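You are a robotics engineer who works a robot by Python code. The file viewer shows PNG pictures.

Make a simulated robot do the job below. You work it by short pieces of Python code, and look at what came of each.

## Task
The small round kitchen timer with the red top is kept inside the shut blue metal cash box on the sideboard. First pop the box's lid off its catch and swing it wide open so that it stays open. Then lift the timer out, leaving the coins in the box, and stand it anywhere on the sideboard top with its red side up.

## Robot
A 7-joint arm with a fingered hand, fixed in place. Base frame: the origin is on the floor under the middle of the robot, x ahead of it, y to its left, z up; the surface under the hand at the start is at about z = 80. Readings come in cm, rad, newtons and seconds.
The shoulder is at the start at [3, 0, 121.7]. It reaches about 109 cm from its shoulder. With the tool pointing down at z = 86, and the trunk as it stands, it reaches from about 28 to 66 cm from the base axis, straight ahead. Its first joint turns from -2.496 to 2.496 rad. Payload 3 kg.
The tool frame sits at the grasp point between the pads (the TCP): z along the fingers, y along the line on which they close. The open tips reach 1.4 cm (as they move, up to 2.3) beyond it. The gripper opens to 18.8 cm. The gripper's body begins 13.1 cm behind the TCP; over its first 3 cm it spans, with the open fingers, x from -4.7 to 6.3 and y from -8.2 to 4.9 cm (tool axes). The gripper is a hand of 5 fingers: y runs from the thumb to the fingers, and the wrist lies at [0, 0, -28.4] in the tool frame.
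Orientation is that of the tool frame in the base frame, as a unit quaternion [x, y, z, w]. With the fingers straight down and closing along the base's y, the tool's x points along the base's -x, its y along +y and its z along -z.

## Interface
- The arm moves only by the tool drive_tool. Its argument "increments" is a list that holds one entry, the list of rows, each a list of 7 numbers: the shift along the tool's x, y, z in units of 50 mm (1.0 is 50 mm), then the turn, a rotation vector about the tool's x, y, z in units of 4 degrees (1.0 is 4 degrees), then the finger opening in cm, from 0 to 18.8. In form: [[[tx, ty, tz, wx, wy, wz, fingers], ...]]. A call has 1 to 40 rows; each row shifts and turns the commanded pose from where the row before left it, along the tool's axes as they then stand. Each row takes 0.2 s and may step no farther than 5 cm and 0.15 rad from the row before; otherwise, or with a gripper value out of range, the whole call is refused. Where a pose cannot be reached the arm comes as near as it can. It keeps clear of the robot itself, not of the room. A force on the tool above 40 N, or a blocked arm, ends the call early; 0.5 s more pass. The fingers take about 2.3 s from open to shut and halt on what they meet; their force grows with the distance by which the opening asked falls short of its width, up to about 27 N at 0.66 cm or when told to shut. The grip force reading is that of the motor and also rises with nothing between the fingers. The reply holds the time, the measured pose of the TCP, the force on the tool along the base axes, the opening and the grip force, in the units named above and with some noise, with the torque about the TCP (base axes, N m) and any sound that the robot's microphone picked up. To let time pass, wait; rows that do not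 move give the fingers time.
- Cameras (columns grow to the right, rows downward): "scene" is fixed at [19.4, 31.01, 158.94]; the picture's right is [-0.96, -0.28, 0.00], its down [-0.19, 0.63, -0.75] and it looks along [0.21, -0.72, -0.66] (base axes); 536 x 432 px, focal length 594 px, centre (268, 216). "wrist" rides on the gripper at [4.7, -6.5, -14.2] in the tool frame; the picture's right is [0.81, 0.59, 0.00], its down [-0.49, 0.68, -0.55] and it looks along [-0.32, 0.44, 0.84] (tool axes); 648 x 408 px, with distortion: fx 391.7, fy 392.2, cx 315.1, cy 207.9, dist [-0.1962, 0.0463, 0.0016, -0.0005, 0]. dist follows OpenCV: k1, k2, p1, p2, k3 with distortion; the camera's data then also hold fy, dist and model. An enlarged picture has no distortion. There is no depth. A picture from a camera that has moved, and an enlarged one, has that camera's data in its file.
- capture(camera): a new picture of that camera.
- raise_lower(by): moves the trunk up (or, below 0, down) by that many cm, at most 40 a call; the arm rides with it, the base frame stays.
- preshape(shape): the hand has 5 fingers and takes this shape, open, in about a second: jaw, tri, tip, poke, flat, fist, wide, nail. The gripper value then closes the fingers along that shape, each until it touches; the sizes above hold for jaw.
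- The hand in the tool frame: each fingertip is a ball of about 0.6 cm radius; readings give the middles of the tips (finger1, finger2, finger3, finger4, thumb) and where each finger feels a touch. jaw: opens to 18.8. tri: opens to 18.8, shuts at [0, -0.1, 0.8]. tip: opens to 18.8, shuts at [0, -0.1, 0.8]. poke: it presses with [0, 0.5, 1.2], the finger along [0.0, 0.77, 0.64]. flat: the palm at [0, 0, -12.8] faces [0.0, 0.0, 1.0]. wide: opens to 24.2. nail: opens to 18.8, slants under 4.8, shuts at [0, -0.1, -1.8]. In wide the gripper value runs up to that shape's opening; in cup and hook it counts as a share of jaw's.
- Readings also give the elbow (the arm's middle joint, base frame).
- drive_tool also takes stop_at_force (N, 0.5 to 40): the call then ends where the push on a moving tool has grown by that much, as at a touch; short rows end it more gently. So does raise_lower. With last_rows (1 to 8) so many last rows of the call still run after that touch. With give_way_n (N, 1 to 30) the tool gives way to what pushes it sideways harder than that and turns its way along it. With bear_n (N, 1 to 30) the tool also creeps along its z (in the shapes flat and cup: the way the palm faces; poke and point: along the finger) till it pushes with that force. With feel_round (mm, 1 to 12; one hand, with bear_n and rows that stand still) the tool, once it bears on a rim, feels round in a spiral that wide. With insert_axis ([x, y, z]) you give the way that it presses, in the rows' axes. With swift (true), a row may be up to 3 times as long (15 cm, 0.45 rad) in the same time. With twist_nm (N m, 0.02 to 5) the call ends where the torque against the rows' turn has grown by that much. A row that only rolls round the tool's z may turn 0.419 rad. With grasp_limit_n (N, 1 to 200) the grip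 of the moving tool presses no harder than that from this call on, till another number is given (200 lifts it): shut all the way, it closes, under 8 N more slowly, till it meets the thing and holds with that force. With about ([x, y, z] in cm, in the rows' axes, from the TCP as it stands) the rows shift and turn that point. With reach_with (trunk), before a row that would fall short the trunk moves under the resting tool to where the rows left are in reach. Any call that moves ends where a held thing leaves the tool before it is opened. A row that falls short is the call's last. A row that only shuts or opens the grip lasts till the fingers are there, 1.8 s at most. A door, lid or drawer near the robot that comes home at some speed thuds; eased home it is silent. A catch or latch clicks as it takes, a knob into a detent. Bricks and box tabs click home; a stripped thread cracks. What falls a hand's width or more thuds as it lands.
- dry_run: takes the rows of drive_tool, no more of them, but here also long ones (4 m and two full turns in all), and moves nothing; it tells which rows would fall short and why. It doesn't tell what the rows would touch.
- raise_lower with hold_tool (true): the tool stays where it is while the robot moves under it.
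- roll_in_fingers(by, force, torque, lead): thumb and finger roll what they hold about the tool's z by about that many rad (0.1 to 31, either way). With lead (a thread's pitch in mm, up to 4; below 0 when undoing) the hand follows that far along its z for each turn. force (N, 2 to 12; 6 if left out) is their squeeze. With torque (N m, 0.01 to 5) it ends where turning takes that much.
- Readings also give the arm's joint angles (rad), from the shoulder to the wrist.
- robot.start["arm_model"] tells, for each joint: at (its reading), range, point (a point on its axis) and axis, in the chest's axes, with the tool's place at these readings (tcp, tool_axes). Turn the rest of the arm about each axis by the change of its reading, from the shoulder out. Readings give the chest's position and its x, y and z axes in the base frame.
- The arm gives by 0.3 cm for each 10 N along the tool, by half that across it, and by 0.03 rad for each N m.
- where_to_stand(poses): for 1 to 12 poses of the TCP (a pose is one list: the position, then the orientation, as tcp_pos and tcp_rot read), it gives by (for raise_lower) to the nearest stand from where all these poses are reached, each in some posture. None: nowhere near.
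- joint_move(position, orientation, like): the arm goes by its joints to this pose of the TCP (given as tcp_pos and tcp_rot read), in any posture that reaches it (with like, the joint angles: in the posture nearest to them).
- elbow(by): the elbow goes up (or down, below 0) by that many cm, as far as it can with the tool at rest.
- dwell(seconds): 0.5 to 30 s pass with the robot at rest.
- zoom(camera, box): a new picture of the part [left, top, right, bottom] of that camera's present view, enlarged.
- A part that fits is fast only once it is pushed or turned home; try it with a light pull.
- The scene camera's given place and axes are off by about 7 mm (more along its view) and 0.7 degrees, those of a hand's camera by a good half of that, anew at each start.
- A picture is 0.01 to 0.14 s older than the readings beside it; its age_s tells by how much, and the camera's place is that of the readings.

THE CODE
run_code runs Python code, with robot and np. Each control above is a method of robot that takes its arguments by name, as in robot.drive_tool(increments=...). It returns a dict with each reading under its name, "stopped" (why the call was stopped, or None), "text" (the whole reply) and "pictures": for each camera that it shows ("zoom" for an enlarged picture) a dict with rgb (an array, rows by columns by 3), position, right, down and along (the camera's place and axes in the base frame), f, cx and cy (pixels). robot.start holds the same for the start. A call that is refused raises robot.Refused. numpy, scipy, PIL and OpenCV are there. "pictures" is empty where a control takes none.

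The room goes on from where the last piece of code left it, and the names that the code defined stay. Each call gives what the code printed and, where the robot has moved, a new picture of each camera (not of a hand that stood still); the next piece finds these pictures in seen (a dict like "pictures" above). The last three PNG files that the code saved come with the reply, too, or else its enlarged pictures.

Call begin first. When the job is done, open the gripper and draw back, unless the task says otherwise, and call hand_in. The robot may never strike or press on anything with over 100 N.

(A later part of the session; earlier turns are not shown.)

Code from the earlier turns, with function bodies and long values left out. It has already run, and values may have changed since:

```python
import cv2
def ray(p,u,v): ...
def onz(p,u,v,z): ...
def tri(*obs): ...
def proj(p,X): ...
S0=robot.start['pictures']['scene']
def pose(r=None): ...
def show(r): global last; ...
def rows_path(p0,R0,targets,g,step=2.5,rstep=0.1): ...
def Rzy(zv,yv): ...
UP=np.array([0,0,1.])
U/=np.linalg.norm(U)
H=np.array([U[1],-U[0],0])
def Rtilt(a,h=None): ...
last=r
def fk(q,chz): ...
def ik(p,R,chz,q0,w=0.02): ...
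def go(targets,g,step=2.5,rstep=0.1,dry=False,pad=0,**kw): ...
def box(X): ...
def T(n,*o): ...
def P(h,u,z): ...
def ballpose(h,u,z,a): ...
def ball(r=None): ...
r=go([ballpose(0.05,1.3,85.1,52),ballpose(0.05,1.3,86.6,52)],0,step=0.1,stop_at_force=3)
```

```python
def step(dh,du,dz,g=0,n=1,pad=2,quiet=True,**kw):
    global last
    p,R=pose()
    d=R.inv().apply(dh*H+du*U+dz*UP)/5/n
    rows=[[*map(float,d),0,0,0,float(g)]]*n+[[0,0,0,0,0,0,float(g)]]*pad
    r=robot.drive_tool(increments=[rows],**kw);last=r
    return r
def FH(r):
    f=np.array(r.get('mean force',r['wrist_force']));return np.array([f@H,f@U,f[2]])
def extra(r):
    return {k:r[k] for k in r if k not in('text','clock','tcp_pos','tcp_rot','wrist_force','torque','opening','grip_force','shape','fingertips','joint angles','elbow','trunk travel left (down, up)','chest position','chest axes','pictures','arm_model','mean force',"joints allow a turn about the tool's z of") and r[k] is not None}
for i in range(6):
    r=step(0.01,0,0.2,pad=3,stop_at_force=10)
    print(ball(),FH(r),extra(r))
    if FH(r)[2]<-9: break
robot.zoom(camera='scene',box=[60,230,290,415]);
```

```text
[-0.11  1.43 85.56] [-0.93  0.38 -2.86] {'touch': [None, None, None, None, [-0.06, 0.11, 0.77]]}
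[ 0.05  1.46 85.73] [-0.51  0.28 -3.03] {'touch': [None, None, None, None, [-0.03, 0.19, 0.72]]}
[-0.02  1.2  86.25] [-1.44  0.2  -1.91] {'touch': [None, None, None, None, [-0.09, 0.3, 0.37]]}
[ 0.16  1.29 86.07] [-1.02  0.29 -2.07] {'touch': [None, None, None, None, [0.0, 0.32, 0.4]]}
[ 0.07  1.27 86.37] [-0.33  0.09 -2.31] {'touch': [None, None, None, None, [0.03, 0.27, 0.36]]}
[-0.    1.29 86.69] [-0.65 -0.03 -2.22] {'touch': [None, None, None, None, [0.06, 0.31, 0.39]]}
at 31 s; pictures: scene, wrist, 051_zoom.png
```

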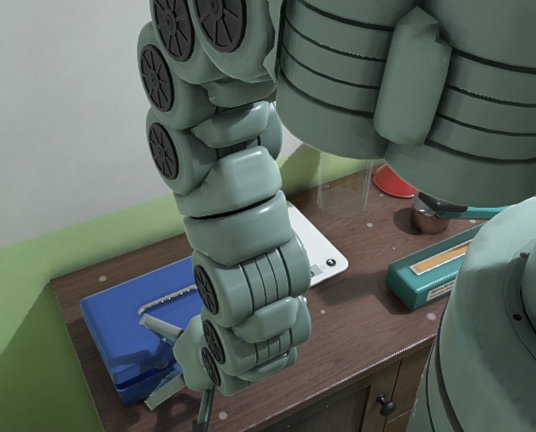

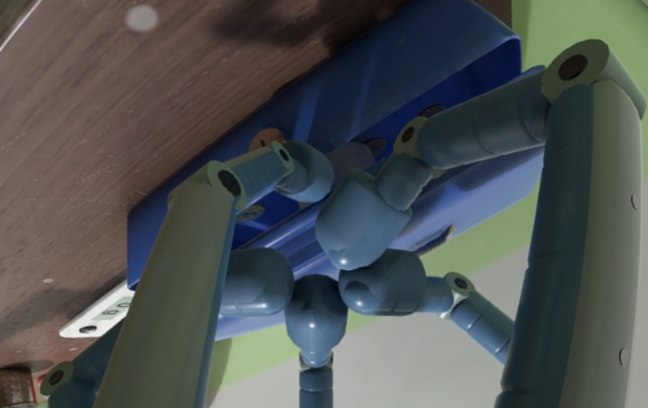

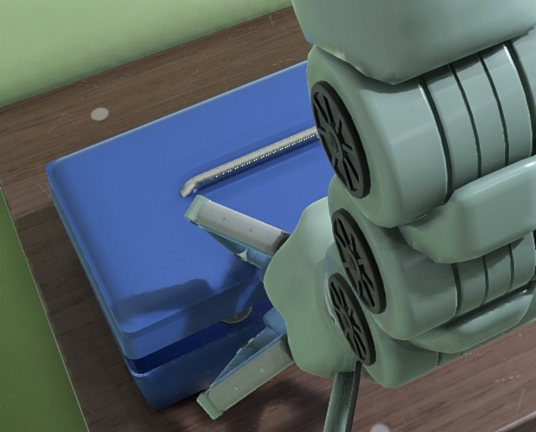

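```python
HH,HZ=16.4,85.9
def arc(th,r,s=-0.6,a=52,u=1.3):
    t=np.radians(th)
    return ballpose(HH-r*np.cos(t)+s*np.sin(t),u,HZ+r*np.sin(t)+s*np.cos(t),a)
r=go([arc(8,16.2),arc(12,16.0),arc(16,15.5),arc(20,15.0),arc(25,14.7),arc(30,14.5)],0,step=0.5,pad=3,stop_at_force=6)
print(ball(),FH(r))
```

```text
{'stopped': None, 'clock': 34.9, 'tcp_pos': [46.29, -16.62, 93.32], 'tcp_rot': [0.866, 0.379, 0.133, 0.297], 'wrist_force': [-1.2, 1.5, -2.2], 'torque': [0.02, 0.0, 0.01], 'opening': 0.01, 'grip_force': 0.0, 'joint angles': [-0.023, 0.422, 0.396, 0.572, 0.178, -0.394, -0.201], 'elbow': [34.49, -10.87, 137.2]}
    {'mean force': [-0.74, 0.72, -1.81], 'touch': [None, None, None, None, [0.03, -0.46, -0.11]], "joints allow a turn about the tool's z of": [3.491, -4.014]}
[ 3.61  1.37 92.68] [-1.03  0.02 -1.81]
at 35 s; pictures: scene, wrist
```

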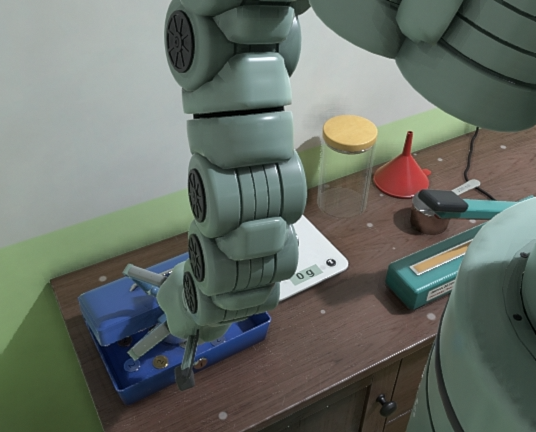

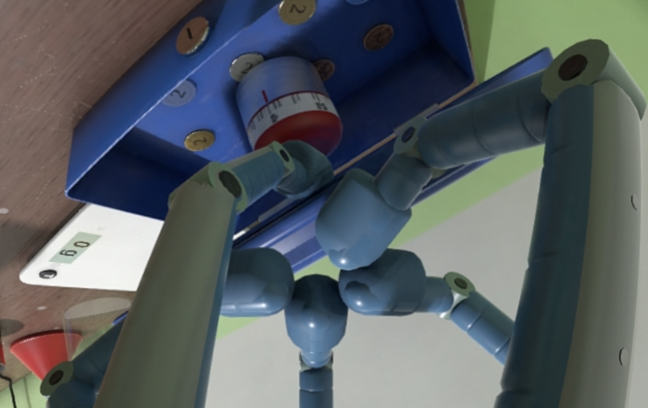

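```python
W4=seen['wrist']
r=go([arc(t,14.5) for t in (38,46,54,62)],0,step=0.5,pad=3,stop_at_force=5)
print(ball(),FH(r))
```

```text
{'stopped': None, 'clock': 39.5, 'tcp_pos': [50.17, -20.33, 98.89], 'tcp_rot': [0.866, 0.379, 0.133, 0.297], 'wrist_force': [0.3, -0.2, -1.6], 'torque': [0.02, 0.01, -0.05], 'opening': 0.01, 'grip_force': 0.0, 'joint angles': [0.089, 0.358, 0.332, 0.56, 0.318, -0.326, -0.325], 'elbow': [34.62, -12.93, 143.99]}
    {'mean force': [-0.04, 0.19, -0.56], 'touch': [None, None, None, None, [-0.04, -0.62, -0.48]], "joints allow a turn about the tool's z of": [3.665, -4.189]}
[ 8.83  1.26 98.33] [-0.16  0.11 -0.56]
at 40 s; pictures: scene, wrist
```

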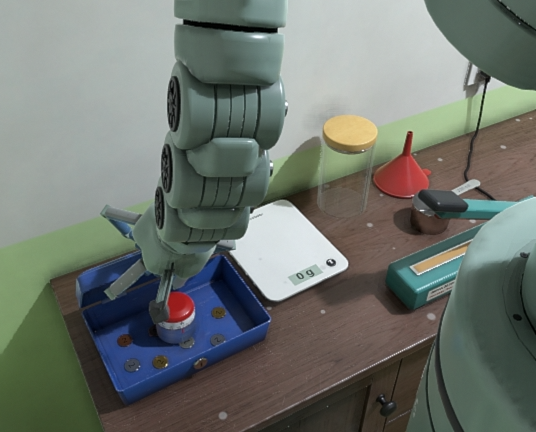

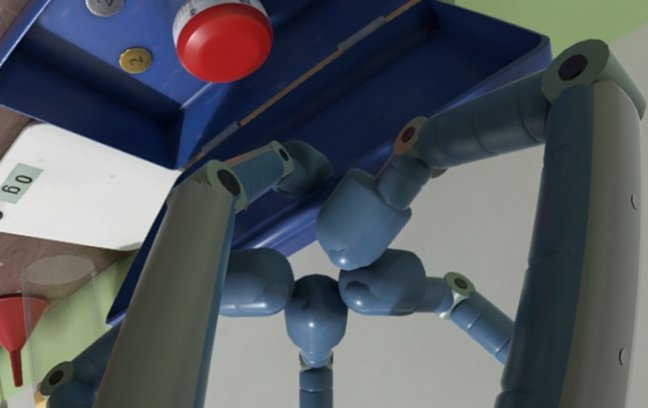

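```python
W5=seen['wrist'];S5=seen['scene']
for t,rr,s in ((68,14.4,-0.5),(74,14.3,-0.3),(80,14.2,-0.1)):
    p0,R0=pose();rows=rows_path(p0,R0,[arc(t,rr,s)],0,0.3)+[[0,0,0,0,0,0,0.]]*3
    r=robot.drive_tool(increments=[rows],stop_at_force=4);last=r
    print(ball(),FH(r),extra(r))
    if r['stopped']:break
```

```text
[10.52  1.18 99.18] [-0.42 -0.52 -0.93] {'touch': [None, None, None, None, [0.02, -1.02, -0.81]]}
[12.14  1.43 99.51] [-0.67 -0.4  -0.09] {'touch': [None, None, None, None, [0.01, 0.31, 0.56]]}
[ 13.89   1.12 100.02] [-0.07  0.25  0.22] {}
at 46 s; pictures: scene, wrist
```

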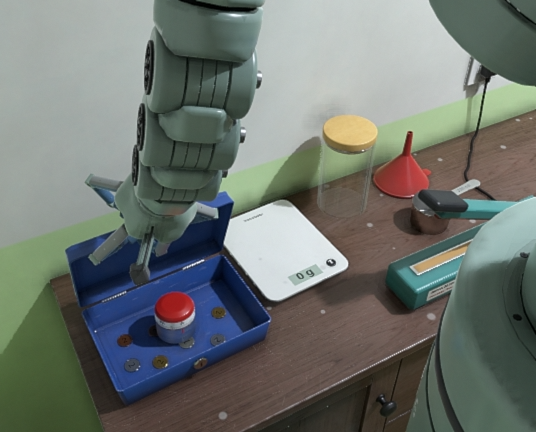

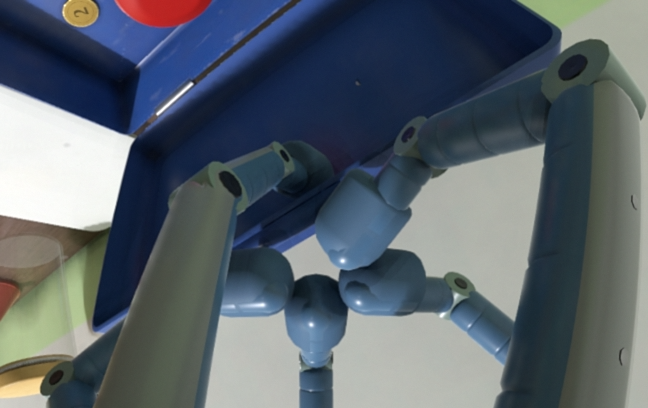

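```python
r=robot.dwell(seconds=1.5);last=r;print(extra(r))
Wc=robot.capture(camera='wrist')['pictures']['wrist']
Sz=robot.zoom(camera='scene',box=[40,170,320,410])['pictures']['zoom']
def onU(p,u,v,Uc):
    o,d=ray(p,u,v);ob=box(o);t=(Uc-ob[1])/(d@U);return box(o+t*d)
for n,b in (('near',onU(Wc,94,330,-12.4)),('far',onU(Wc,557,28,11.5))):
    print(n,b,np.degrees(np.arctan2(b[2]-HZ,HH-b[0])),np.hypot(b[2]-HZ,HH-b[0]))
```

```text
{}
near [ 11.49 -12.4  101.64] 72.66416683106924 16.491740223885976
far [ 11.38  11.5  101.24] 71.87975044106963 16.138788724098525
at 47 s; pictures: scene, wrist, 065_zoom.png
```

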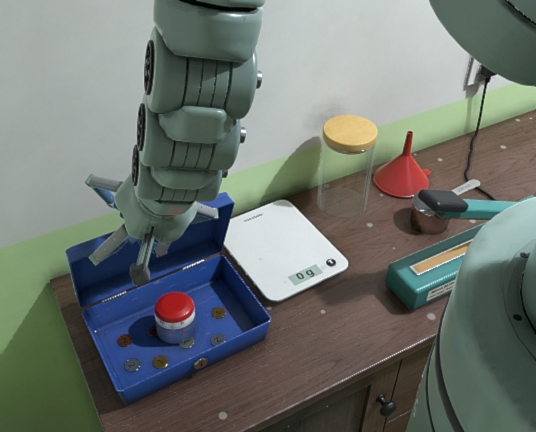

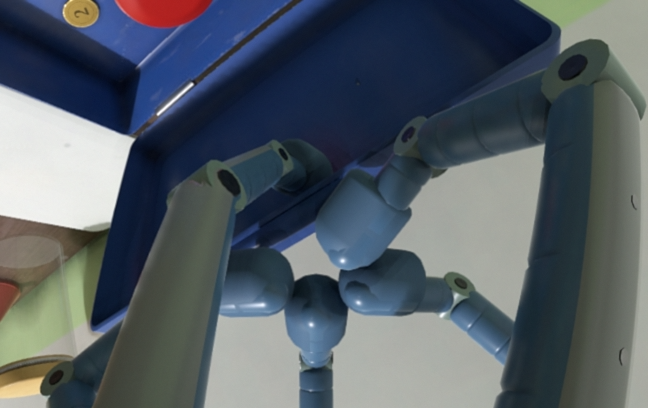

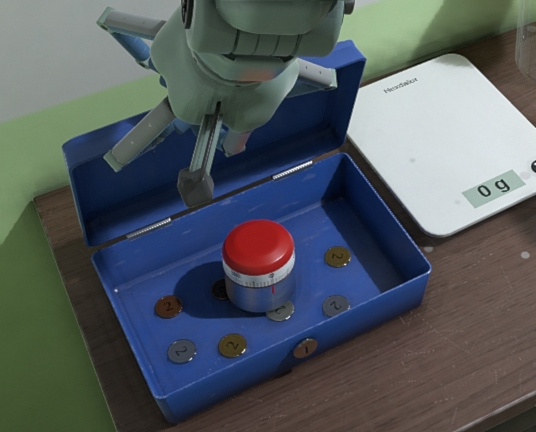

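```python
for t in (80,88,96):
    p0,R0=pose();rows=rows_path(p0,R0,[arc(t,13.8,1.9)],0,0.25)+[[0,0,0,0,0,0,0.]]*3
    r=robot.drive_tool(increments=[rows],stop_at_force=2.5);last=r
    Wc=robot.capture(camera='wrist')['pictures']['wrist']
    print(t,ball(),FH(r),extra(r))
    if r['stopped']:break
```

```text
80 [15.93  1.33 99.61] [-0.5  -0.36 -0.01] {}
88 [17.78  1.45 99.81] [ 0.07  0.27 -0.05] {}
96 [19.76  1.21 99.5 ] [0.26 0.05 0.03] {}
at 54 s; pictures: scene, wrist
```

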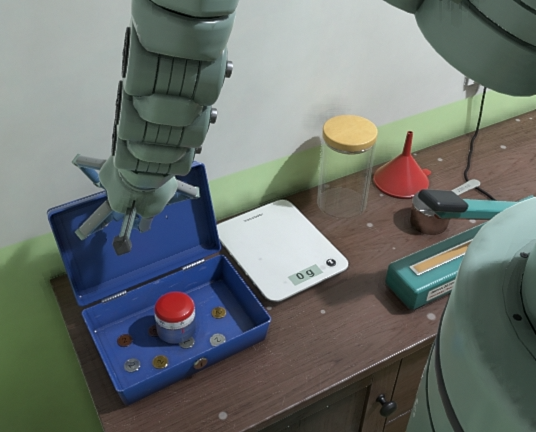

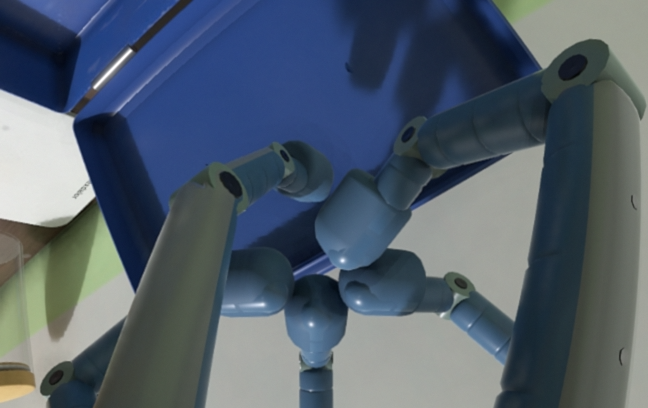

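```python
r=robot.dwell(seconds=1.5);last=r;print(extra(r))
Wc=robot.capture(camera='wrist')['pictures']['wrist']
Sz=robot.zoom(camera='scene',box=[20,140,300,410])['pictures']['zoom']
for n,b in (('near w',onU(Wc,133,287,-12.5)),('near w hinge',onU(Wc,74,122,-12.5)),('far w',onU(Wc,538,65,11.6)),('far w2',onU(Wc,494,2,11.6)),('far s',onU(S0,48,211,11.8)),('near s',onU(S0,203,163,-12.2))):
    print(n,b,np.degrees(np.arctan2(b[2]-HZ,HH-b[0])),np.hypot(b[2]-HZ,HH-b[0]))
```

```text
{}
near w [ 20.51 -12.5   98.71] 107.80085532644445 13.45894447964869
near w hinge [ 17.61 -12.5   86.84] 142.21724931812614 1.5361919113416762
far w [21.09 11.6  99.87] 108.56310479099011 14.739886099365279
far w2 [20.06 11.6  96.73] 108.69099152601812 11.436452030777422
far s [ 26.37  11.8  100.06] 125.14739988005923 17.315720379821805
near s [ 21.7  -12.2  102.95] 107.2797059542613 17.856558416696068
at 56 s; pictures: scene, wrist, 076_zoom.png
```

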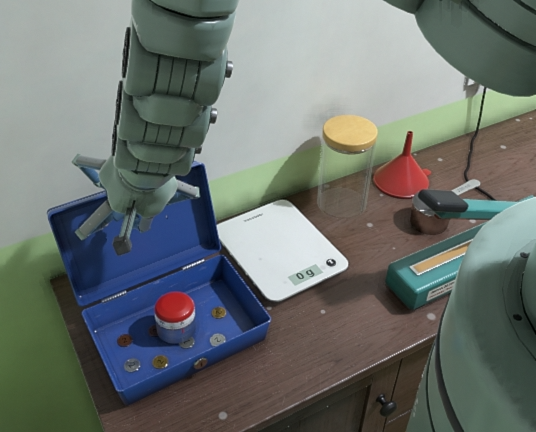

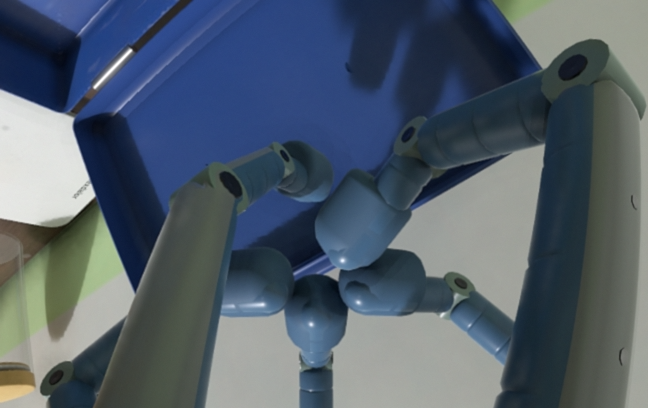

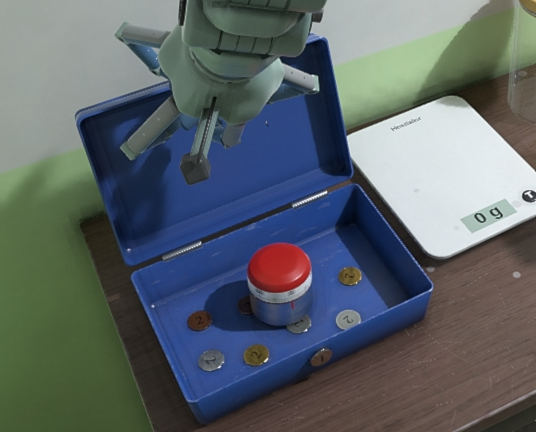

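```python
T('timer top',(S5,175,304),(W5,225,44))
r=go([ballpose(12,1.3,99.5,54),(P(5,0,103),Rtilt(75))],0,step=2,stop_at_force=5)
if r and not r['stopped']:
    r=robot.preshape(shape='jaw');show(r)
    r=go([(P(3,0,100),Rtilt(85))],18.8,step=1.5,pad=3,stop_at_force=5)
```

```text
timer top [ 48.54 -19.68  91.1 ] HUz [ 6.83  0.63 91.1 ] [0.3, 0.3]
{'stopped': None, 'clock': 62.2, 'tcp_pos': [46.66, -18.8, 103.02], 'tcp_rot': [0.908, 0.398, 0.05, 0.12], 'wrist_force': [-0.2, 0.2, -0.3], 'torque': [-0.02, 0.02, 0.02], 'opening': 0.01, 'grip_force': 0.1, 'joint angles': [0.401, 0.291, -0.14, 0.503, 1.087, 0.012, -0.506], 'elbow': [36.78, -8.86, 153.34]}
    {"joints allow a turn about the tool's z of": [5.236, -4.887]}
{'stopped': None, 'clock': 63.1, 'tcp_pos': [46.6, -18.92, 103.0], 'tcp_rot': [0.908, 0.398, 0.05, 0.12], 'wrist_force': [0.2, -0.8, 1.0], 'torque': [0.02, -0.01, -0.01], 'opening': 17.17, 'grip_force': 0.0, 'joint angles': [0.405, 0.291, -0.141, 0.503, 1.087, 0.014, -0.504], 'elbow': [36.78, -8.86, 153.34]}
{'stopped': None, 'clock': 65.3, 'tcp_pos': [45.4, -17.49, 99.93], 'tcp_rot': [0.916, 0.399, 0.019, 0.038], 'wrist_force': [-0.1, -0.1, 0.4], 'torque': [-0.01, 0.02, -0.04], 'opening': 18.78, 'grip_force': 0.1, 'joint angles': [0.716, 0.312, -0.449, 0.424, 1.08, 0.161, -0.178], 'elbow': [37.27, -8.14, 149.5]}
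    {'mean force': [-0.18, 0.1, -0.11], "joints allow a turn about the tool's z of": [3.142, -4.014]}
at 65 s; pictures: scene, wrist
```

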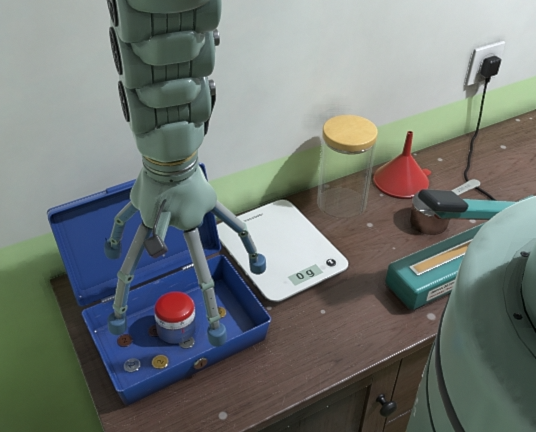

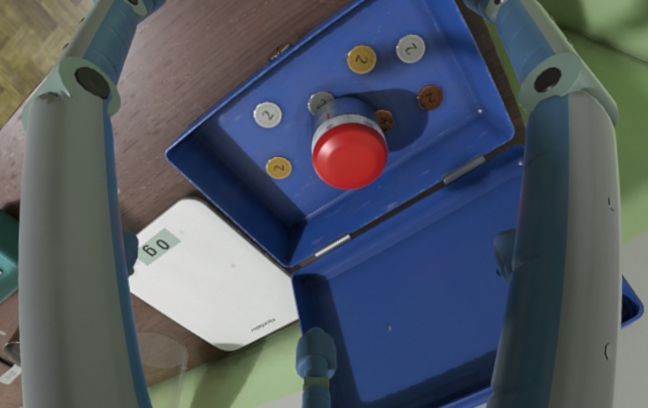

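```python
W6=seen['wrist']
Wt=robot.zoom(camera='wrist',box=[245,40,455,200])['pictures']['zoom']
St=robot.zoom(camera='scene',box=[115,275,240,380])['pictures']['zoom']
def redmask(p):
    a=p['rgb'].astype(int);m=((a[...,0]>1.9*a[...,1])&(a[...,0]>1.7*a[...,2])&(a[...,0]>50)).astype(np.uint8)
    m=cv2.morphologyEx(m,cv2.MORPH_OPEN,np.ones((5,5),np.uint8))
    cs,_=cv2.findContours(m,cv2.RETR_EXTERNAL,cv2.CHAIN_APPROX_NONE);c=max(cs,key=cv2.contourArea)
    return cv2.fitEllipse(cv2.convexHull(c))
eW=redmask(Wt);eS=redmask(St);e5=redmask(W5);print(eW,eS,e5)
X=T('red',(Wt,*eW[0]),(St,*eS[0]))
X5=T('red3',(Wt,*eW[0]),(St,*eS[0]),(W5,225,38))
print('diam',max(eW[1])/Wt['f']*((X-Wt['position'])@Wt['along']),max(eS[1])/St['f']*((X-St['position'])@St['along']))
```

```text
((316.89019775390625, 303.92364501953125), (159.56761169433594, 181.96954345703125), 75.33097839355469) ((254.80709838867188, 134.0160369873047), (126.30554962158203, 163.0640869140625), 80.34123992919922) ((224.7064971923828, 42.236820220947266), (77.06798553466797, 96.50379180908203), 73.53630065917969)
red [ 50.12 -22.69  86.9 ] HUz [10.04 -0.49 86.9 ] [0.27, 0.27]
red3 [ 50.29 -23.09  86.05] HUz [10.43 -0.67 86.05] [0.26, 0.37, 0.29]
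diam 5.928325243333429 6.1960802108383435
at 65 s; pictures: 084_zoom.png, 085_zoom.png
```

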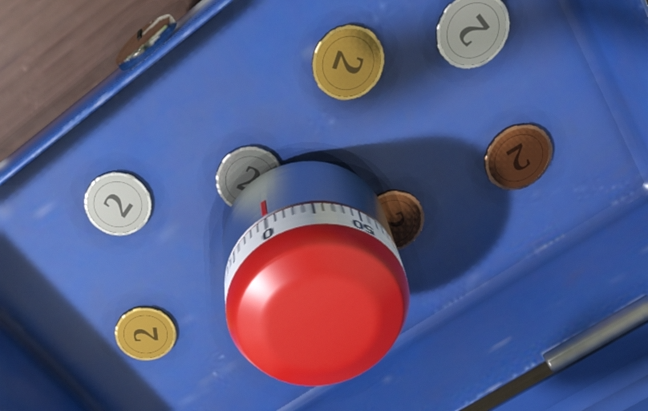

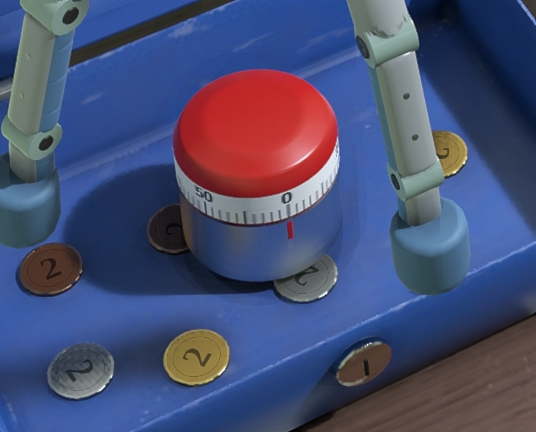

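```python
r=go([(P(6,-9,102),Rtilt(90))],18.8,step=1.5,pad=3,stop_at_force=5)
if r:
    W7=robot.capture(camera='wrist')['pictures']['wrist']
    c=proj(W7,P(10,-0.5,84));print(c)
    Wt2=robot.zoom(camera='wrist',box=[int(c[0]-100),int(max(0,c[1]-75)),int(c[0]+100),int(c[1]+75)])['pictures']['zoom']
```

```text
{'stopped': None, 'clock': 70.0, 'tcp_pos': [41.31, -26.22, 102.1], 'tcp_rot': [0.916, 0.4, -0.001, 0.0], 'wrist_force': [0.7, -0.2, -0.2], 'torque': [-0.01, -0.03, 0.01], 'opening': 18.78, 'grip_force': 0.0, 'joint angles': [1.009, 0.314, -0.449, 0.37, 0.806, 0.229, -0.152], 'elbow': [34.49, -16.81, 150.84]}
    {'mean force': [0.08, 0.26, 0.25], "joints allow a turn about the tool's z of": [3.142, -2.793]}
[429.21  57.87]
at 70 s; pictures: scene, wrist, 089_zoom.png
```

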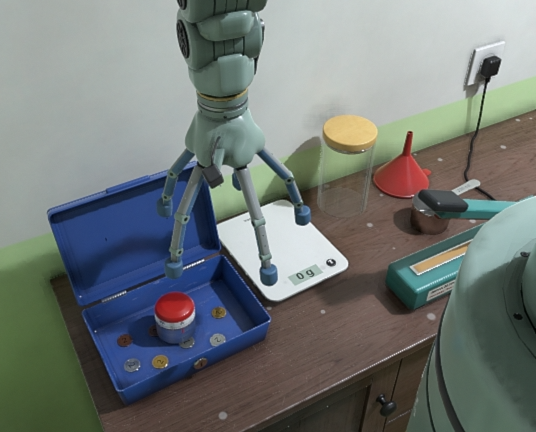

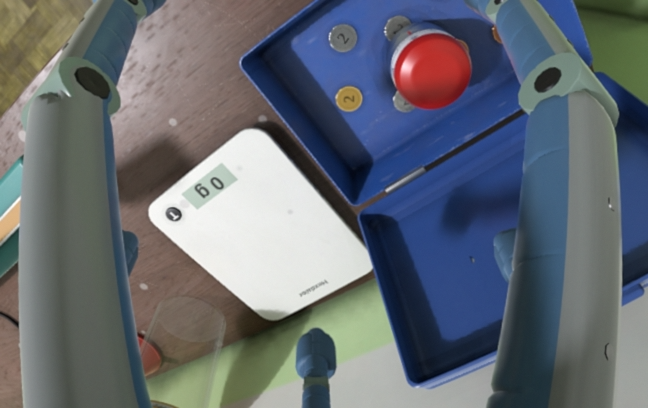

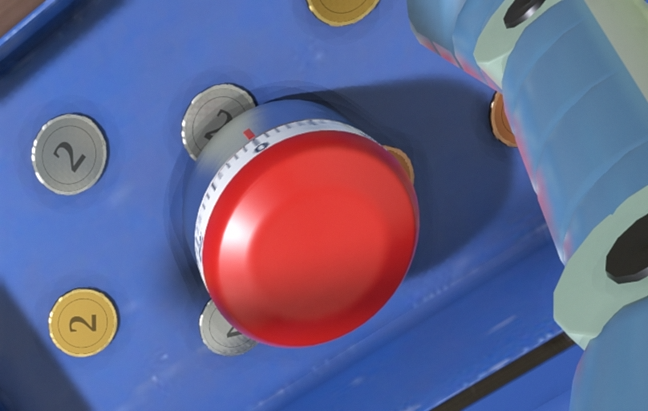

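```python
e2=redmask(Wt2);print(e2)
X=T('red ww',(Wt,*eW[0]),(Wt2,*e2[0]))
T('red www',(Wt,*eW[0]),(Wt2,*e2[0]),(W5,225,42))
T('mark',(Wt,265,207),(Wt2,250,135),(W4,265,97))
T('zero',(Wt,268,233),(Wt2,262,147),(W4,274,116))
T('coin silver',(Wt,118,203),(Wt2,69,154),(W4,180,93))
T('coin gold',(Wt,146,333),(Wt2,84,322),(W4,199,141),(W5,135,61))
print('diam',max(eW[1])/Wt['f']*((X-Wt['position'])@Wt['along']))
T('rim front near',(W6,166,154),(W7,240,62),(W4,66,194))
T('rim back near',(W6,291,268),(W7,356,206),(W5,177,170))
T('lid near top',(W7,411,388),(S0,203,163))
for n,a in (('c1',(62,14)),):pass
print(box(onz(W6,319,103,81.2)),box(onz(W6,383,121,81.2)),box(onz(Wt2,230,325,81.2)))
```

```text
((310.1420593261719, 238.0795135498047), (196.54840087890625, 231.1102752685547), 44.50575256347656)
red ww [ 50.06 -23.22  86.18] HUz [10.35 -0.92 86.18] [0.05, 0.05]
red www [ 50.14 -23.28  85.91] HUz [10.46 -0.92 85.91] [0.09, 0.05, 0.05]
mark [ 48.02 -21.18  83.71] HUz [ 7.47 -0.82 83.71] [0.05, 0.02, 0.05]
zero [ 48.06 -21.3   85.34] HUz [ 7.58 -0.87 85.34] [0.08, 0.05, 0.03]
coin silver [ 43.17 -23.17  80.68] HUz [ 5.27 -5.57 80.68] [0.04, 0.03, 0.01]
coin gold [ 44.88 -28.47  80.78] HUz [10.13 -8.29 80.78] [0.11, 0.1, 0.16, 0.03]
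diam 6.097386511850291
rim front near [ 35.15 -25.83  85.39] HUz [  1.2  -12.98  85.39] [0.12, 0.08, 0.18]
rim back near [ 47.34 -36.9   85.66] HUz [ 17.66 -12.81  85.66] [0.18, 0.07, 0.11]
lid near top [ 52.19 -42.91 100.12] HUz [ 25.31 -13.92 100.12] [0.17, 0.17]
[ 7.03 -1.2  81.2 ] [11.93  2.47 81.2 ] [13.15 -4.02 81.2 ]
at 70 s; pictures: none, as the robot has not moved
```

```python
TH,TU=10.3,-0.8
r=go([(P(8,-4,99),Rtilt(90))],9.0,step=1.0,pad=3,stop_at_force=4)
r=go([(P(TH,TU,91),Rtilt(90))],9.0,step=1.0,pad=3,stop_at_force=4)
print(r['fingertips'],box(r['tcp_pos']))
robot.zoom(camera='scene',box=[80,190,290,400]);
```

```text
{'stopped': None, 'clock': 73.3, 'tcp_pos': [46.3, -23.78, 99.1], 'tcp_rot': [0.917, 0.399, 0.002, 0.0], 'wrist_force': [1.3, 0.2, 0.5], 'torque': [-0.01, -0.03, 0.0], 'opening': 8.95, 'grip_force': 0.0, 'joint angles': [1.035, 0.372, -0.478, 0.3, 0.572, 0.243, 0.169], 'elbow': [35.94, -17.22, 147.41]}
    {'mean force': [-0.04, -0.28, -0.23], "joints allow a turn about the tool's z of": [2.793, -3.316]}
{'stopped': None, 'clock': 77.7, 'tcp_pos': [50.13, -23.16, 90.83], 'tcp_rot': [0.917, 0.4, 0.002, 0.001], 'wrist_force': [0.5, 0.2, 0.7], 'torque': [-0.02, -0.02, 0.05], 'opening': 8.95, 'grip_force': 0.0, 'joint angles': [0.941, 0.496, -0.361, 0.225, 0.086, 0.243, 0.464], 'elbow': [38.26, -19.76, 139.3]}
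    {'mean force': [-0.02, -0.11, -0.16], "joints allow a turn about the tool's z of": [2.967, -3.665]}
[[4.82, -1.57, 0.64], [2.98, 4.09, 0.68], [-2.98, 4.12, 0.71], [-4.86, -1.64, 0.74], [0.0, -5.05, 0.69]] [10.36 -0.83 90.83]
at 78 s; pictures: scene, wrist, 095_zoom.png
```

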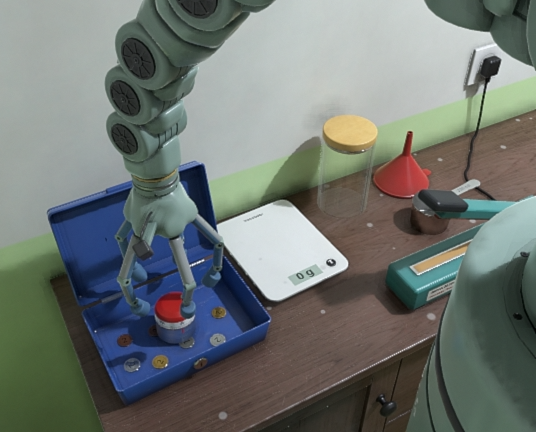

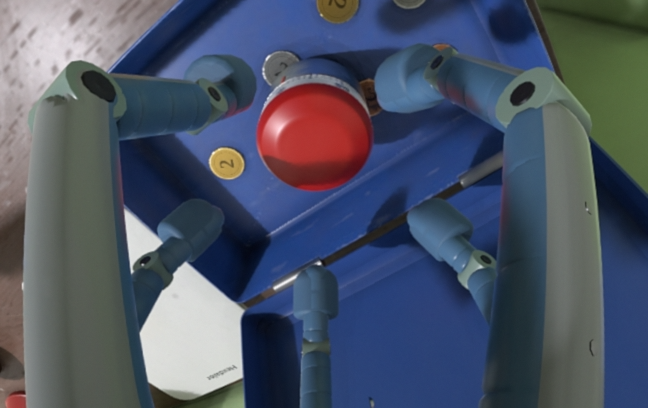

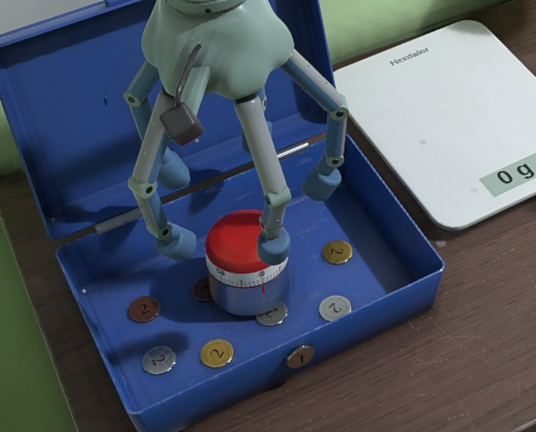

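```python
W8=seen['wrist']
Wt3=robot.zoom(camera='wrist',box=[214,60,414,210])['pictures']['zoom']
e3=redmask(Wt3);print(box(onz(Wt3,*e3[0],86.1)))
X=T('red',(Wt,*eW[0]),(Wt2,*e2[0]),(Wt3,*e3[0]))
r=go([(P(TH,TU,84.0),Rtilt(90))],8.4,step=0.4,pad=3,stop_at_force=3)
print(r['fingertips'],box(r['tcp_pos']))
robot.zoom(camera='scene',box=[80,190,290,400]);
```

```text
[10.11 -0.65 86.1 ]
red [ 50.1  -23.16  85.97] HUz [10.34 -0.85 85.97] [0.17, 0.08, 0.24]
{'stopped': None, 'clock': 82.1, 'tcp_pos': [50.11, -23.3, 84.09], 'tcp_rot': [0.916, 0.401, -0.003, -0.001], 'wrist_force': [0.3, -0.9, -0.7], 'torque': [0.04, 0.0, 0.01], 'opening': 8.3, 'grip_force': 0.0, 'joint angles': [0.881, 0.59, -0.284, 0.168, -0.161, 0.248, 0.545], 'elbow': [38.05, -20.67, 132.41]}
    {'mean force': [0.24, -0.4, 0.16], "joints allow a turn about the tool's z of": [2.967, -3.665]}
[[4.59, -1.5, 0.83], [2.81, 3.91, 0.8], [-2.75, 3.92, 0.84], [-4.53, -1.51, 0.81], [0.01, -4.79, 0.79]] [10.44 -0.95 84.09]
at 82 s; pictures: scene, wrist, 097_zoom.png, 100_zoom.png
```

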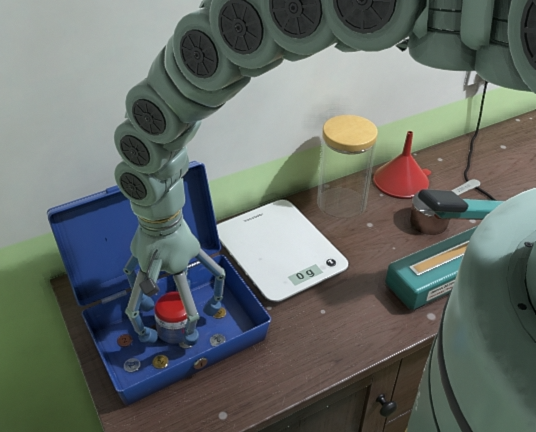

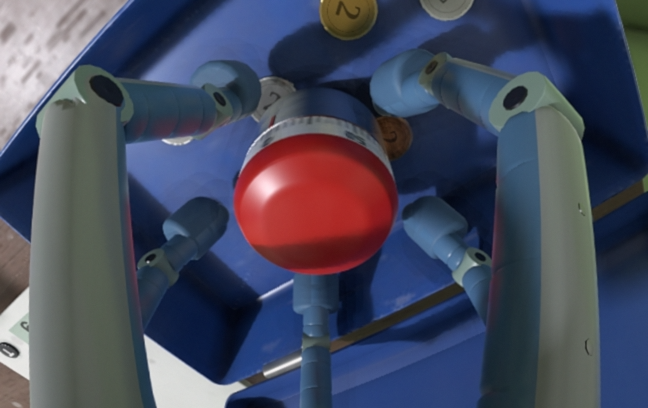

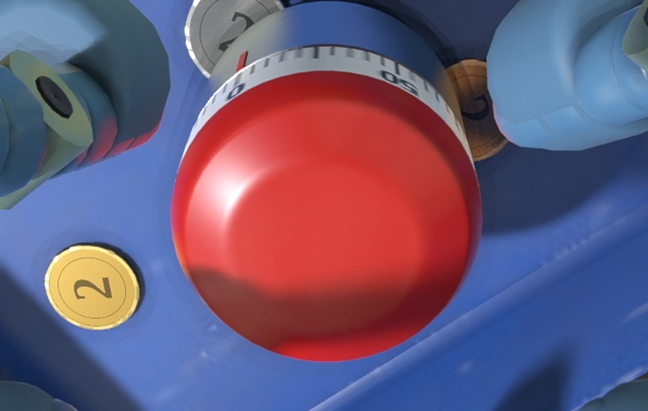

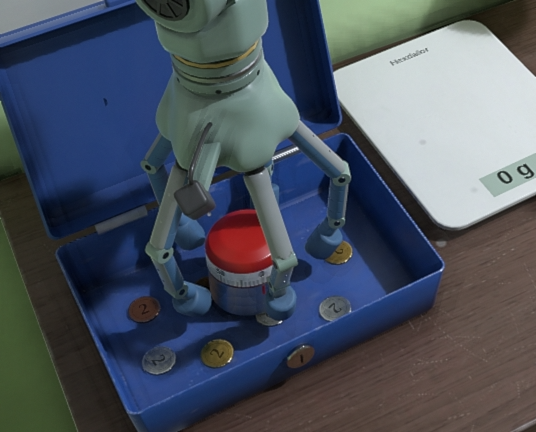

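```python
r=robot.drive_tool(increments=[[[0,0,0,0,0,0,g] for g in (7.5,6.8,6.2,5.6,4.5,4.5,4.5,4.5)]],grasp_limit_n=10);show(r);print(r['text'])
```

```text
{'stopped': None, 'clock': 84.7, 'tcp_pos': [50.1, -23.3, 84.07], 'tcp_rot': [0.916, 0.401, -0.003, -0.001], 'wrist_force': [0.1, 0.0, 0.6], 'torque': [0.01, -0.01, -0.05], 'opening': 6.03, 'grip_force': 10.2, 'joint angles': [0.881, 0.59, -0.284, 0.168, -0.161, 0.248, 0.545], 'elbow': [38.05, -20.67, 132.41]}
    {'mean force': [-0.22, 0.03, 0.01], 'touch': [[3.03, -0.99, 0.77], [1.72, 2.47, 0.73], [-1.88, 2.47, 0.57], [-3.04, -1.03, 0.69], [0.08, -3.19, 0.73]], "joints allow a turn about the tool's z of": [2.967, -3.665]}
clock: 84.7
tcp_pos: [50.1, -23.3, 84.07]
tcp_rot: [0.916, 0.401, -0.003, -0.001]
wrist_force: [0.1, 0.0, 0.6]
mean force: [-0.22, 0.03, 0.01]
torque: [0.01, -0.01, -0.05]
opening: 6.03
grip_force: 10.2
shape: jaw
fingertips: [[3.28, -1.07, 0.7], [2.01, 2.71, 0.66], [-1.96, 2.71, 0.71], [-3.36, -1.11, 0.66], [0.08, -3.58, 0.77]]
touch: [[3.03, -0.99, 0.77], [1.72, 2.47, 0.73], [-1.88, 2.47, 0.57], [-3.04, -1.03, 0.69], [0.08, -3.19, 0.73]]
joint angles: [0.881, 0.59, -0.284, 0.168, -0.161, 0.248, 0.545]
elbow: [38.05, -20.67, 132.41]
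joints allow a turn about the tool's z of: [2.967, -3.665]
trunk travel left (down, up): [-39.3, 9.7]
chest position: [-0.06, 0.02, 136.91]
chest axes: [[1.0, 0.0, 0.0], [0.0, 1.0, 0.0], [0.0, 0.0, 1.0]]
at 85 s; pictures: scene, wrist
```

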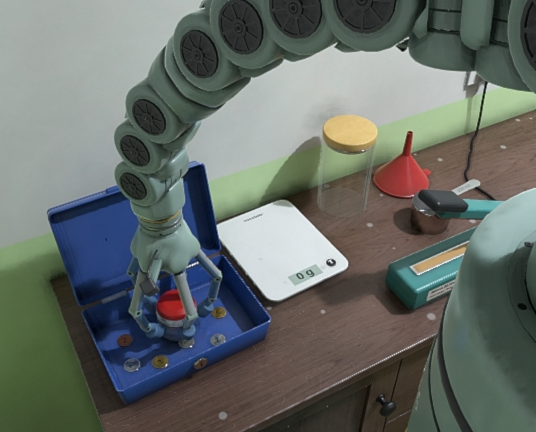

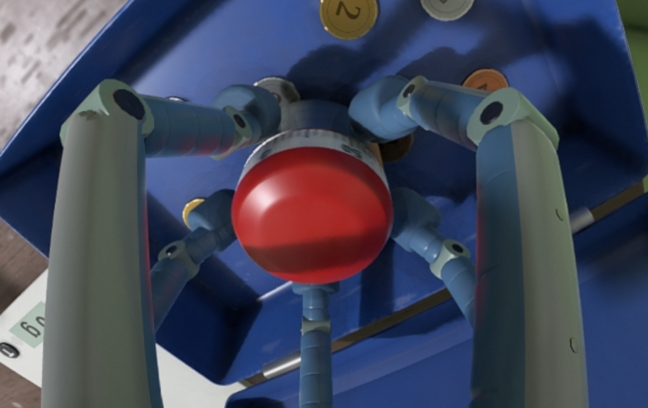

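```python
r=go([(P(TH,TU,94),Rtilt(90))],4.5,step=0.7,pad=4,stop_at_force=6)
for n,a in [('front edge',(270,424)),('front edge2',(432,341)),('scale fl',(272,302)),('scale fr',(349,268)),('sealer fl',(412,310)),('sealer bl',(387,283)),('box fr',(265,338)),('spot',(325,320))]:
    print(n,box(onz(S0,*a,80.5)))
print('handle',box([16.07,-40.96,103.09]))
robot.zoom(camera='scene',box=[80,210,290,410]);
```

```text
{'stopped': None, 'clock': 89.6, 'tcp_pos': [50.06, -22.97, 93.93], 'tcp_rot': [0.917, 0.4, 0.0, 0.002], 'wrist_force': [-0.6, -0.1, -1.8], 'torque': [-0.01, 0.01, 0.03], 'opening': 6.03, 'grip_force': 10.6, 'joint angles': [0.953, 0.473, -0.384, 0.236, 0.155, 0.248, 0.445], 'elbow': [38.19, -19.13, 141.81]}
    {'mean force': [0.1, 0.16, -1.57], 'touch': [[3.04, -0.84, 0.68], [1.75, 2.34, 0.71], [-1.7, 2.41, 0.64], [-3.02, -1.03, 0.7], [-0.01, -3.26, 0.67]], "joints allow a turn about the tool's z of": [2.618, -3.665]}
front edge [-11.4  -4.8  80.5]
front edge2 [-12.36 -34.69  80.5 ]
scale fl [  7.85 -16.75  80.5 ]
scale fr [  7.55 -32.91  80.5 ]
sealer fl [ -5.81 -36.2   80.5 ]
sealer bl [  1.15 -36.5   80.5 ]
box fr [  1.95 -11.86  80.5 ]
spot [ -0.01 -22.32  80.5 ]
handle [ -2.5  -37.05 103.09]
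at 90 s; pictures: scene, wrist, 106_zoom.png
```

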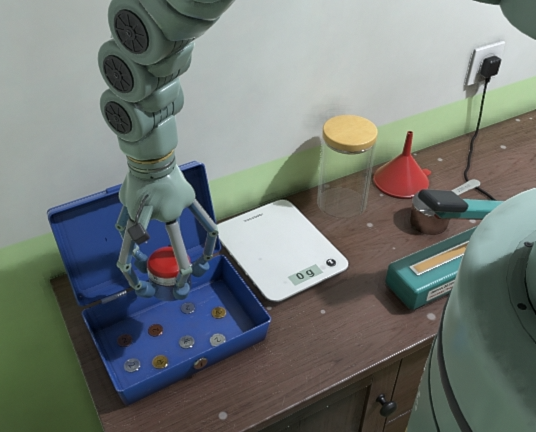

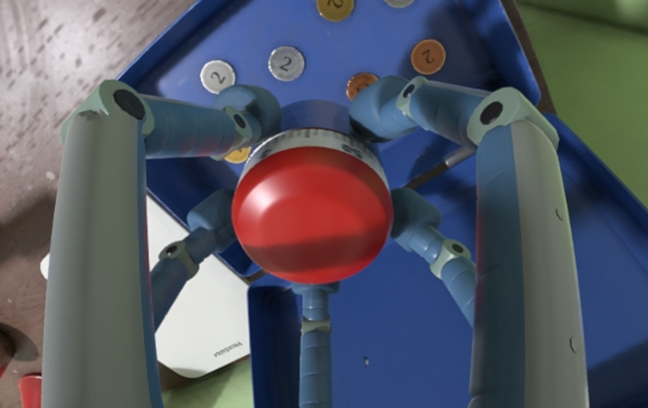

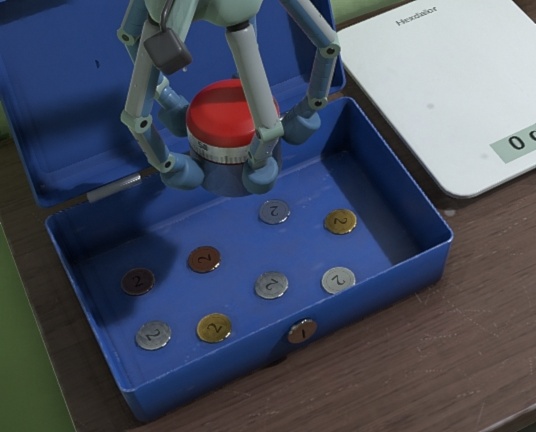

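```python
PH,PU=-1.5,-22.0
go([(P(4,-6,94),Rtilt(90)),(P(PH,PU,94),Rtilt(90)),(P(PH,PU,83),Rtilt(90))],4.5,step=1.5,dry=True)
r=go([(P(4,-6,94),Rtilt(90)),(P(PH,PU,94),Rtilt(90))],4.5,step=1.5,pad=3,stop_at_force=6)
```

```text
DRY 26 every row is in reach
fingertips at the last pose, as now bent (base frame): [[28.6, -27.4, 82.2], [30.5, -30.9, 82.2], [27.7, -33.8, 82.2], [24.1, -32.2, 82.2], [24.5, -28.1, 82.2]]
{'stopped': None, 'clock': 100.7, 'tcp_pos': [26.98, -30.58, 94.01], 'tcp_rot': [0.917, 0.4, 0.0, 0.002], 'wrist_force': [-0.2, 0.3, -2.9], 'torque': [-0.01, -0.03, 0.0], 'opening': 6.03, 'grip_force': 10.1, 'joint angles': [1.086, 0.375, -0.274, 0.473, 1.326, 0.077, -1.152], 'elbow': [28.33, -26.32, 145.58]}
    {'mean force': [-0.1, 0.07, -1.64], 'touch': [[3.01, -0.93, 0.68], [1.69, 2.34, 0.78], [-1.81, 2.36, 0.54], [-3.04, -1.04, 0.74], [-0.08, -3.2, 0.68]], "joints allow a turn about the tool's z of": [4.014, -3.665]}
at 101 s; pictures: scene, wrist
```

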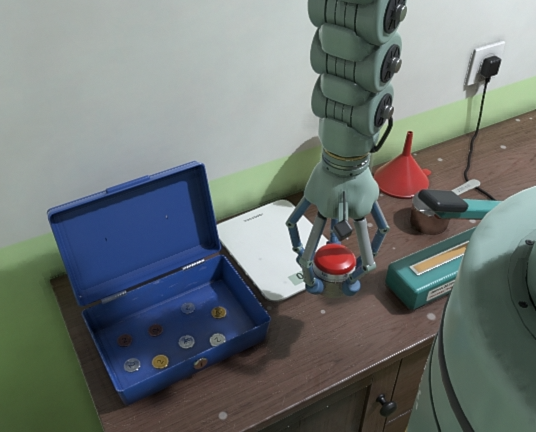

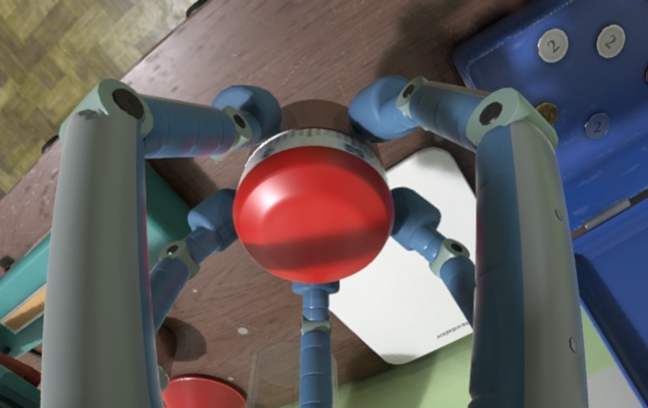

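```python
r=go([(P(PH,PU,85.2),Rtilt(90))],4.5,step=0.7,pad=2,stop_at_force=3)
if not r['stopped']:
    r=go([(P(PH,PU,82.6),Rtilt(90))],4.5,step=0.1,stop_at_force=2.5)
r=robot.dwell(seconds=0.6);show(r);print(box(r['tcp_pos']))
robot.zoom(camera='scene',box=[250,230,410,370]);
```

```text
{'stopped': None, 'clock': 105.2, 'tcp_pos': [27.12, -30.6, 85.14], 'tcp_rot': [0.917, 0.399, 0.002, -0.001], 'wrist_force': [-0.4, -0.5, -2.7], 'torque': [-0.01, -0.01, -0.02], 'opening': 6.07, 'grip_force': 10.1, 'joint angles': [1.058, 0.478, -0.159, 0.419, 1.168, 0.017, -1.161], 'elbow': [27.05, -29.52, 137.26]}
    {'mean force': [0.0, 0.31, -2.03], 'touch': [[2.94, -0.93, 0.73], [1.68, 2.38, 0.69], [-1.79, 2.45, 0.7], [-2.99, -0.96, 0.71], [-0.04, -3.22, 0.67]], "joints allow a turn about the tool's z of": [4.014, -2.967]}
{'stopped': "stopped in row 17: the force on the tool changed by as much as was asked; the commanded pose now lies on the row's line, as far along as the tool got", 'clock': 109.2, 'tcp_pos': [27.12, -30.49, 83.65], 'tcp_rot': [0.917, 0.399, 0.002, -0.002], 'wrist_force': [0.2, 0.8, -0.7], 'torque': [-0.04, -0.04, -0.01], 'opening': 6.07, 'grip_force': 9.7, 'joint angles': [1.021, 0.496, -0.115, 0.408, 0.901, 0.01, -0.942], 'elbow': [27.11, -30.12, 135.78]}
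    {'touch': [[2.96, -0.9, 0.69], [1.67, 2.4, 0.69], [-1.76, 2.43, 0.58], [-2.99, -0.97, 0.73], [-0.01, -3.14, 0.68]], "joints allow a turn about the tool's z of": [4.014, -3.316], 'stopped in row 17': "the force on the tool changed by as much as was asked; the commanded pose now lies on the row's line, as far along as the tool got"}
{'stopped': None, 'clock': 109.8, 'tcp_pos': [27.12, -30.5, 83.65], 'tcp_rot': [0.917, 0.4, 0.002, -0.002], 'wrist_force': [0.3, -0.4, -0.8], 'torque': [-0.03, -0.02, 0.03], 'opening': 6.07, 'grip_force': 10.2, 'joint angles': [1.021, 0.496, -0.115, 0.408, 0.901, 0.01, -0.942], 'elbow': [27.11, -30.12, 135.78]}
    {'mean force': [0.15, 0.37, -0.62], 'touch': [[3.02, -0.89, 0.73], [1.73, 2.45, 0.71], [-1.76, 2.43, 0.7], [-2.95, -1.02, 0.66], [0.02, -3.19, 0.72]]}
[ -1.51 -21.86  83.65]
at 110 s; pictures: scene, wrist, 117_zoom.png
```

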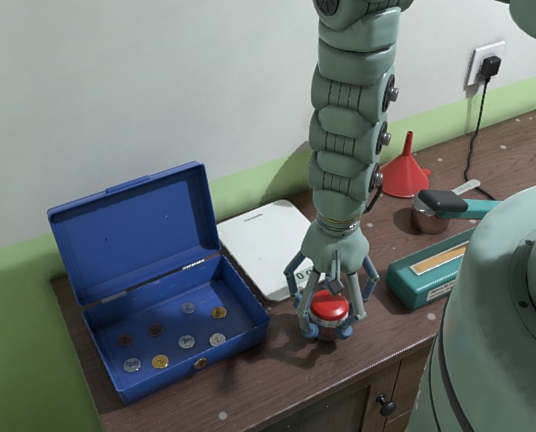

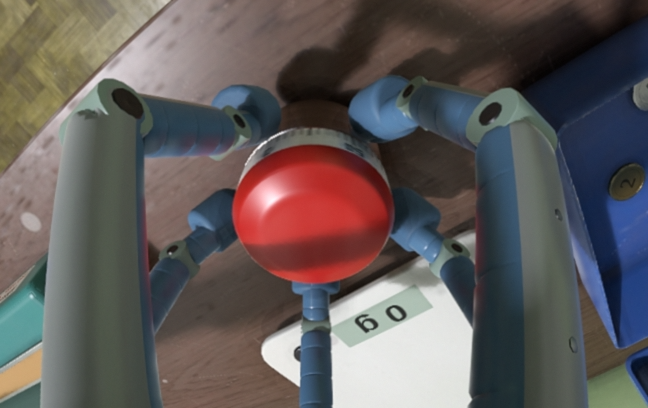

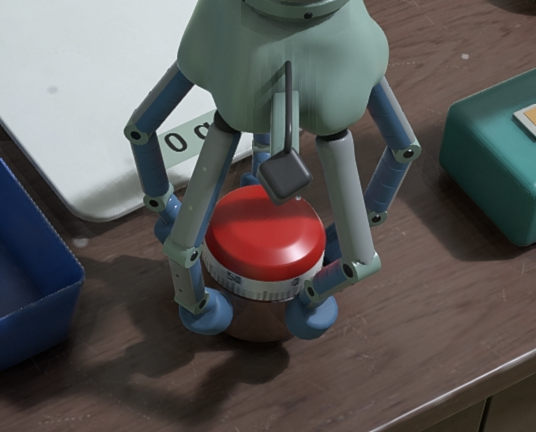

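```python
r=robot.drive_tool(increments=[[[0,0,0,0,0,0,g] for g in (6.2,6.8,7.5,8.2,8.8,8.8,8.8)]]);show(r)
if 'touch' not in r or all(t is None for t in r['touch']):
    r=go([(P(PH,PU,96),Rtilt(90))],8.8,step=0.8,pad=2,stop_at_force=3)
```

```text
{'stopped': None, 'clock': 112.3, 'tcp_pos': [27.1, -30.49, 83.67], 'tcp_rot': [0.917, 0.399, 0.002, -0.002], 'wrist_force': [-0.8, -0.5, 0.2], 'torque': [0.0, 0.01, 0.04], 'opening': 8.73, 'grip_force': 0.0, 'joint angles': [1.021, 0.496, -0.115, 0.41, 0.901, 0.01, -0.942], 'elbow': [27.11, -30.12, 135.78]}
    {'mean force': [-0.18, 0.04, -0.16], "joints allow a turn about the tool's z of": [4.014, -3.316]}
{'stopped': None, 'clock': 117.8, 'tcp_pos': [27.18, -30.76, 95.86], 'tcp_rot': [0.916, 0.4, -0.001, 0.0], 'wrist_force': [-0.6, -0.1, 0.5], 'torque': [0.02, 0.02, -0.02], 'opening': 8.73, 'grip_force': 0.1, 'joint angles': [0.984, 0.36, -0.133, 0.487, 0.876, 0.052, -0.871], 'elbow': [27.48, -27.84, 147.7]}
    {'mean force': [-0.12, 0.28, 0.22], "joints allow a turn about the tool's z of": [4.014, -3.84]}
at 118 s; pictures: scene, wrist
```

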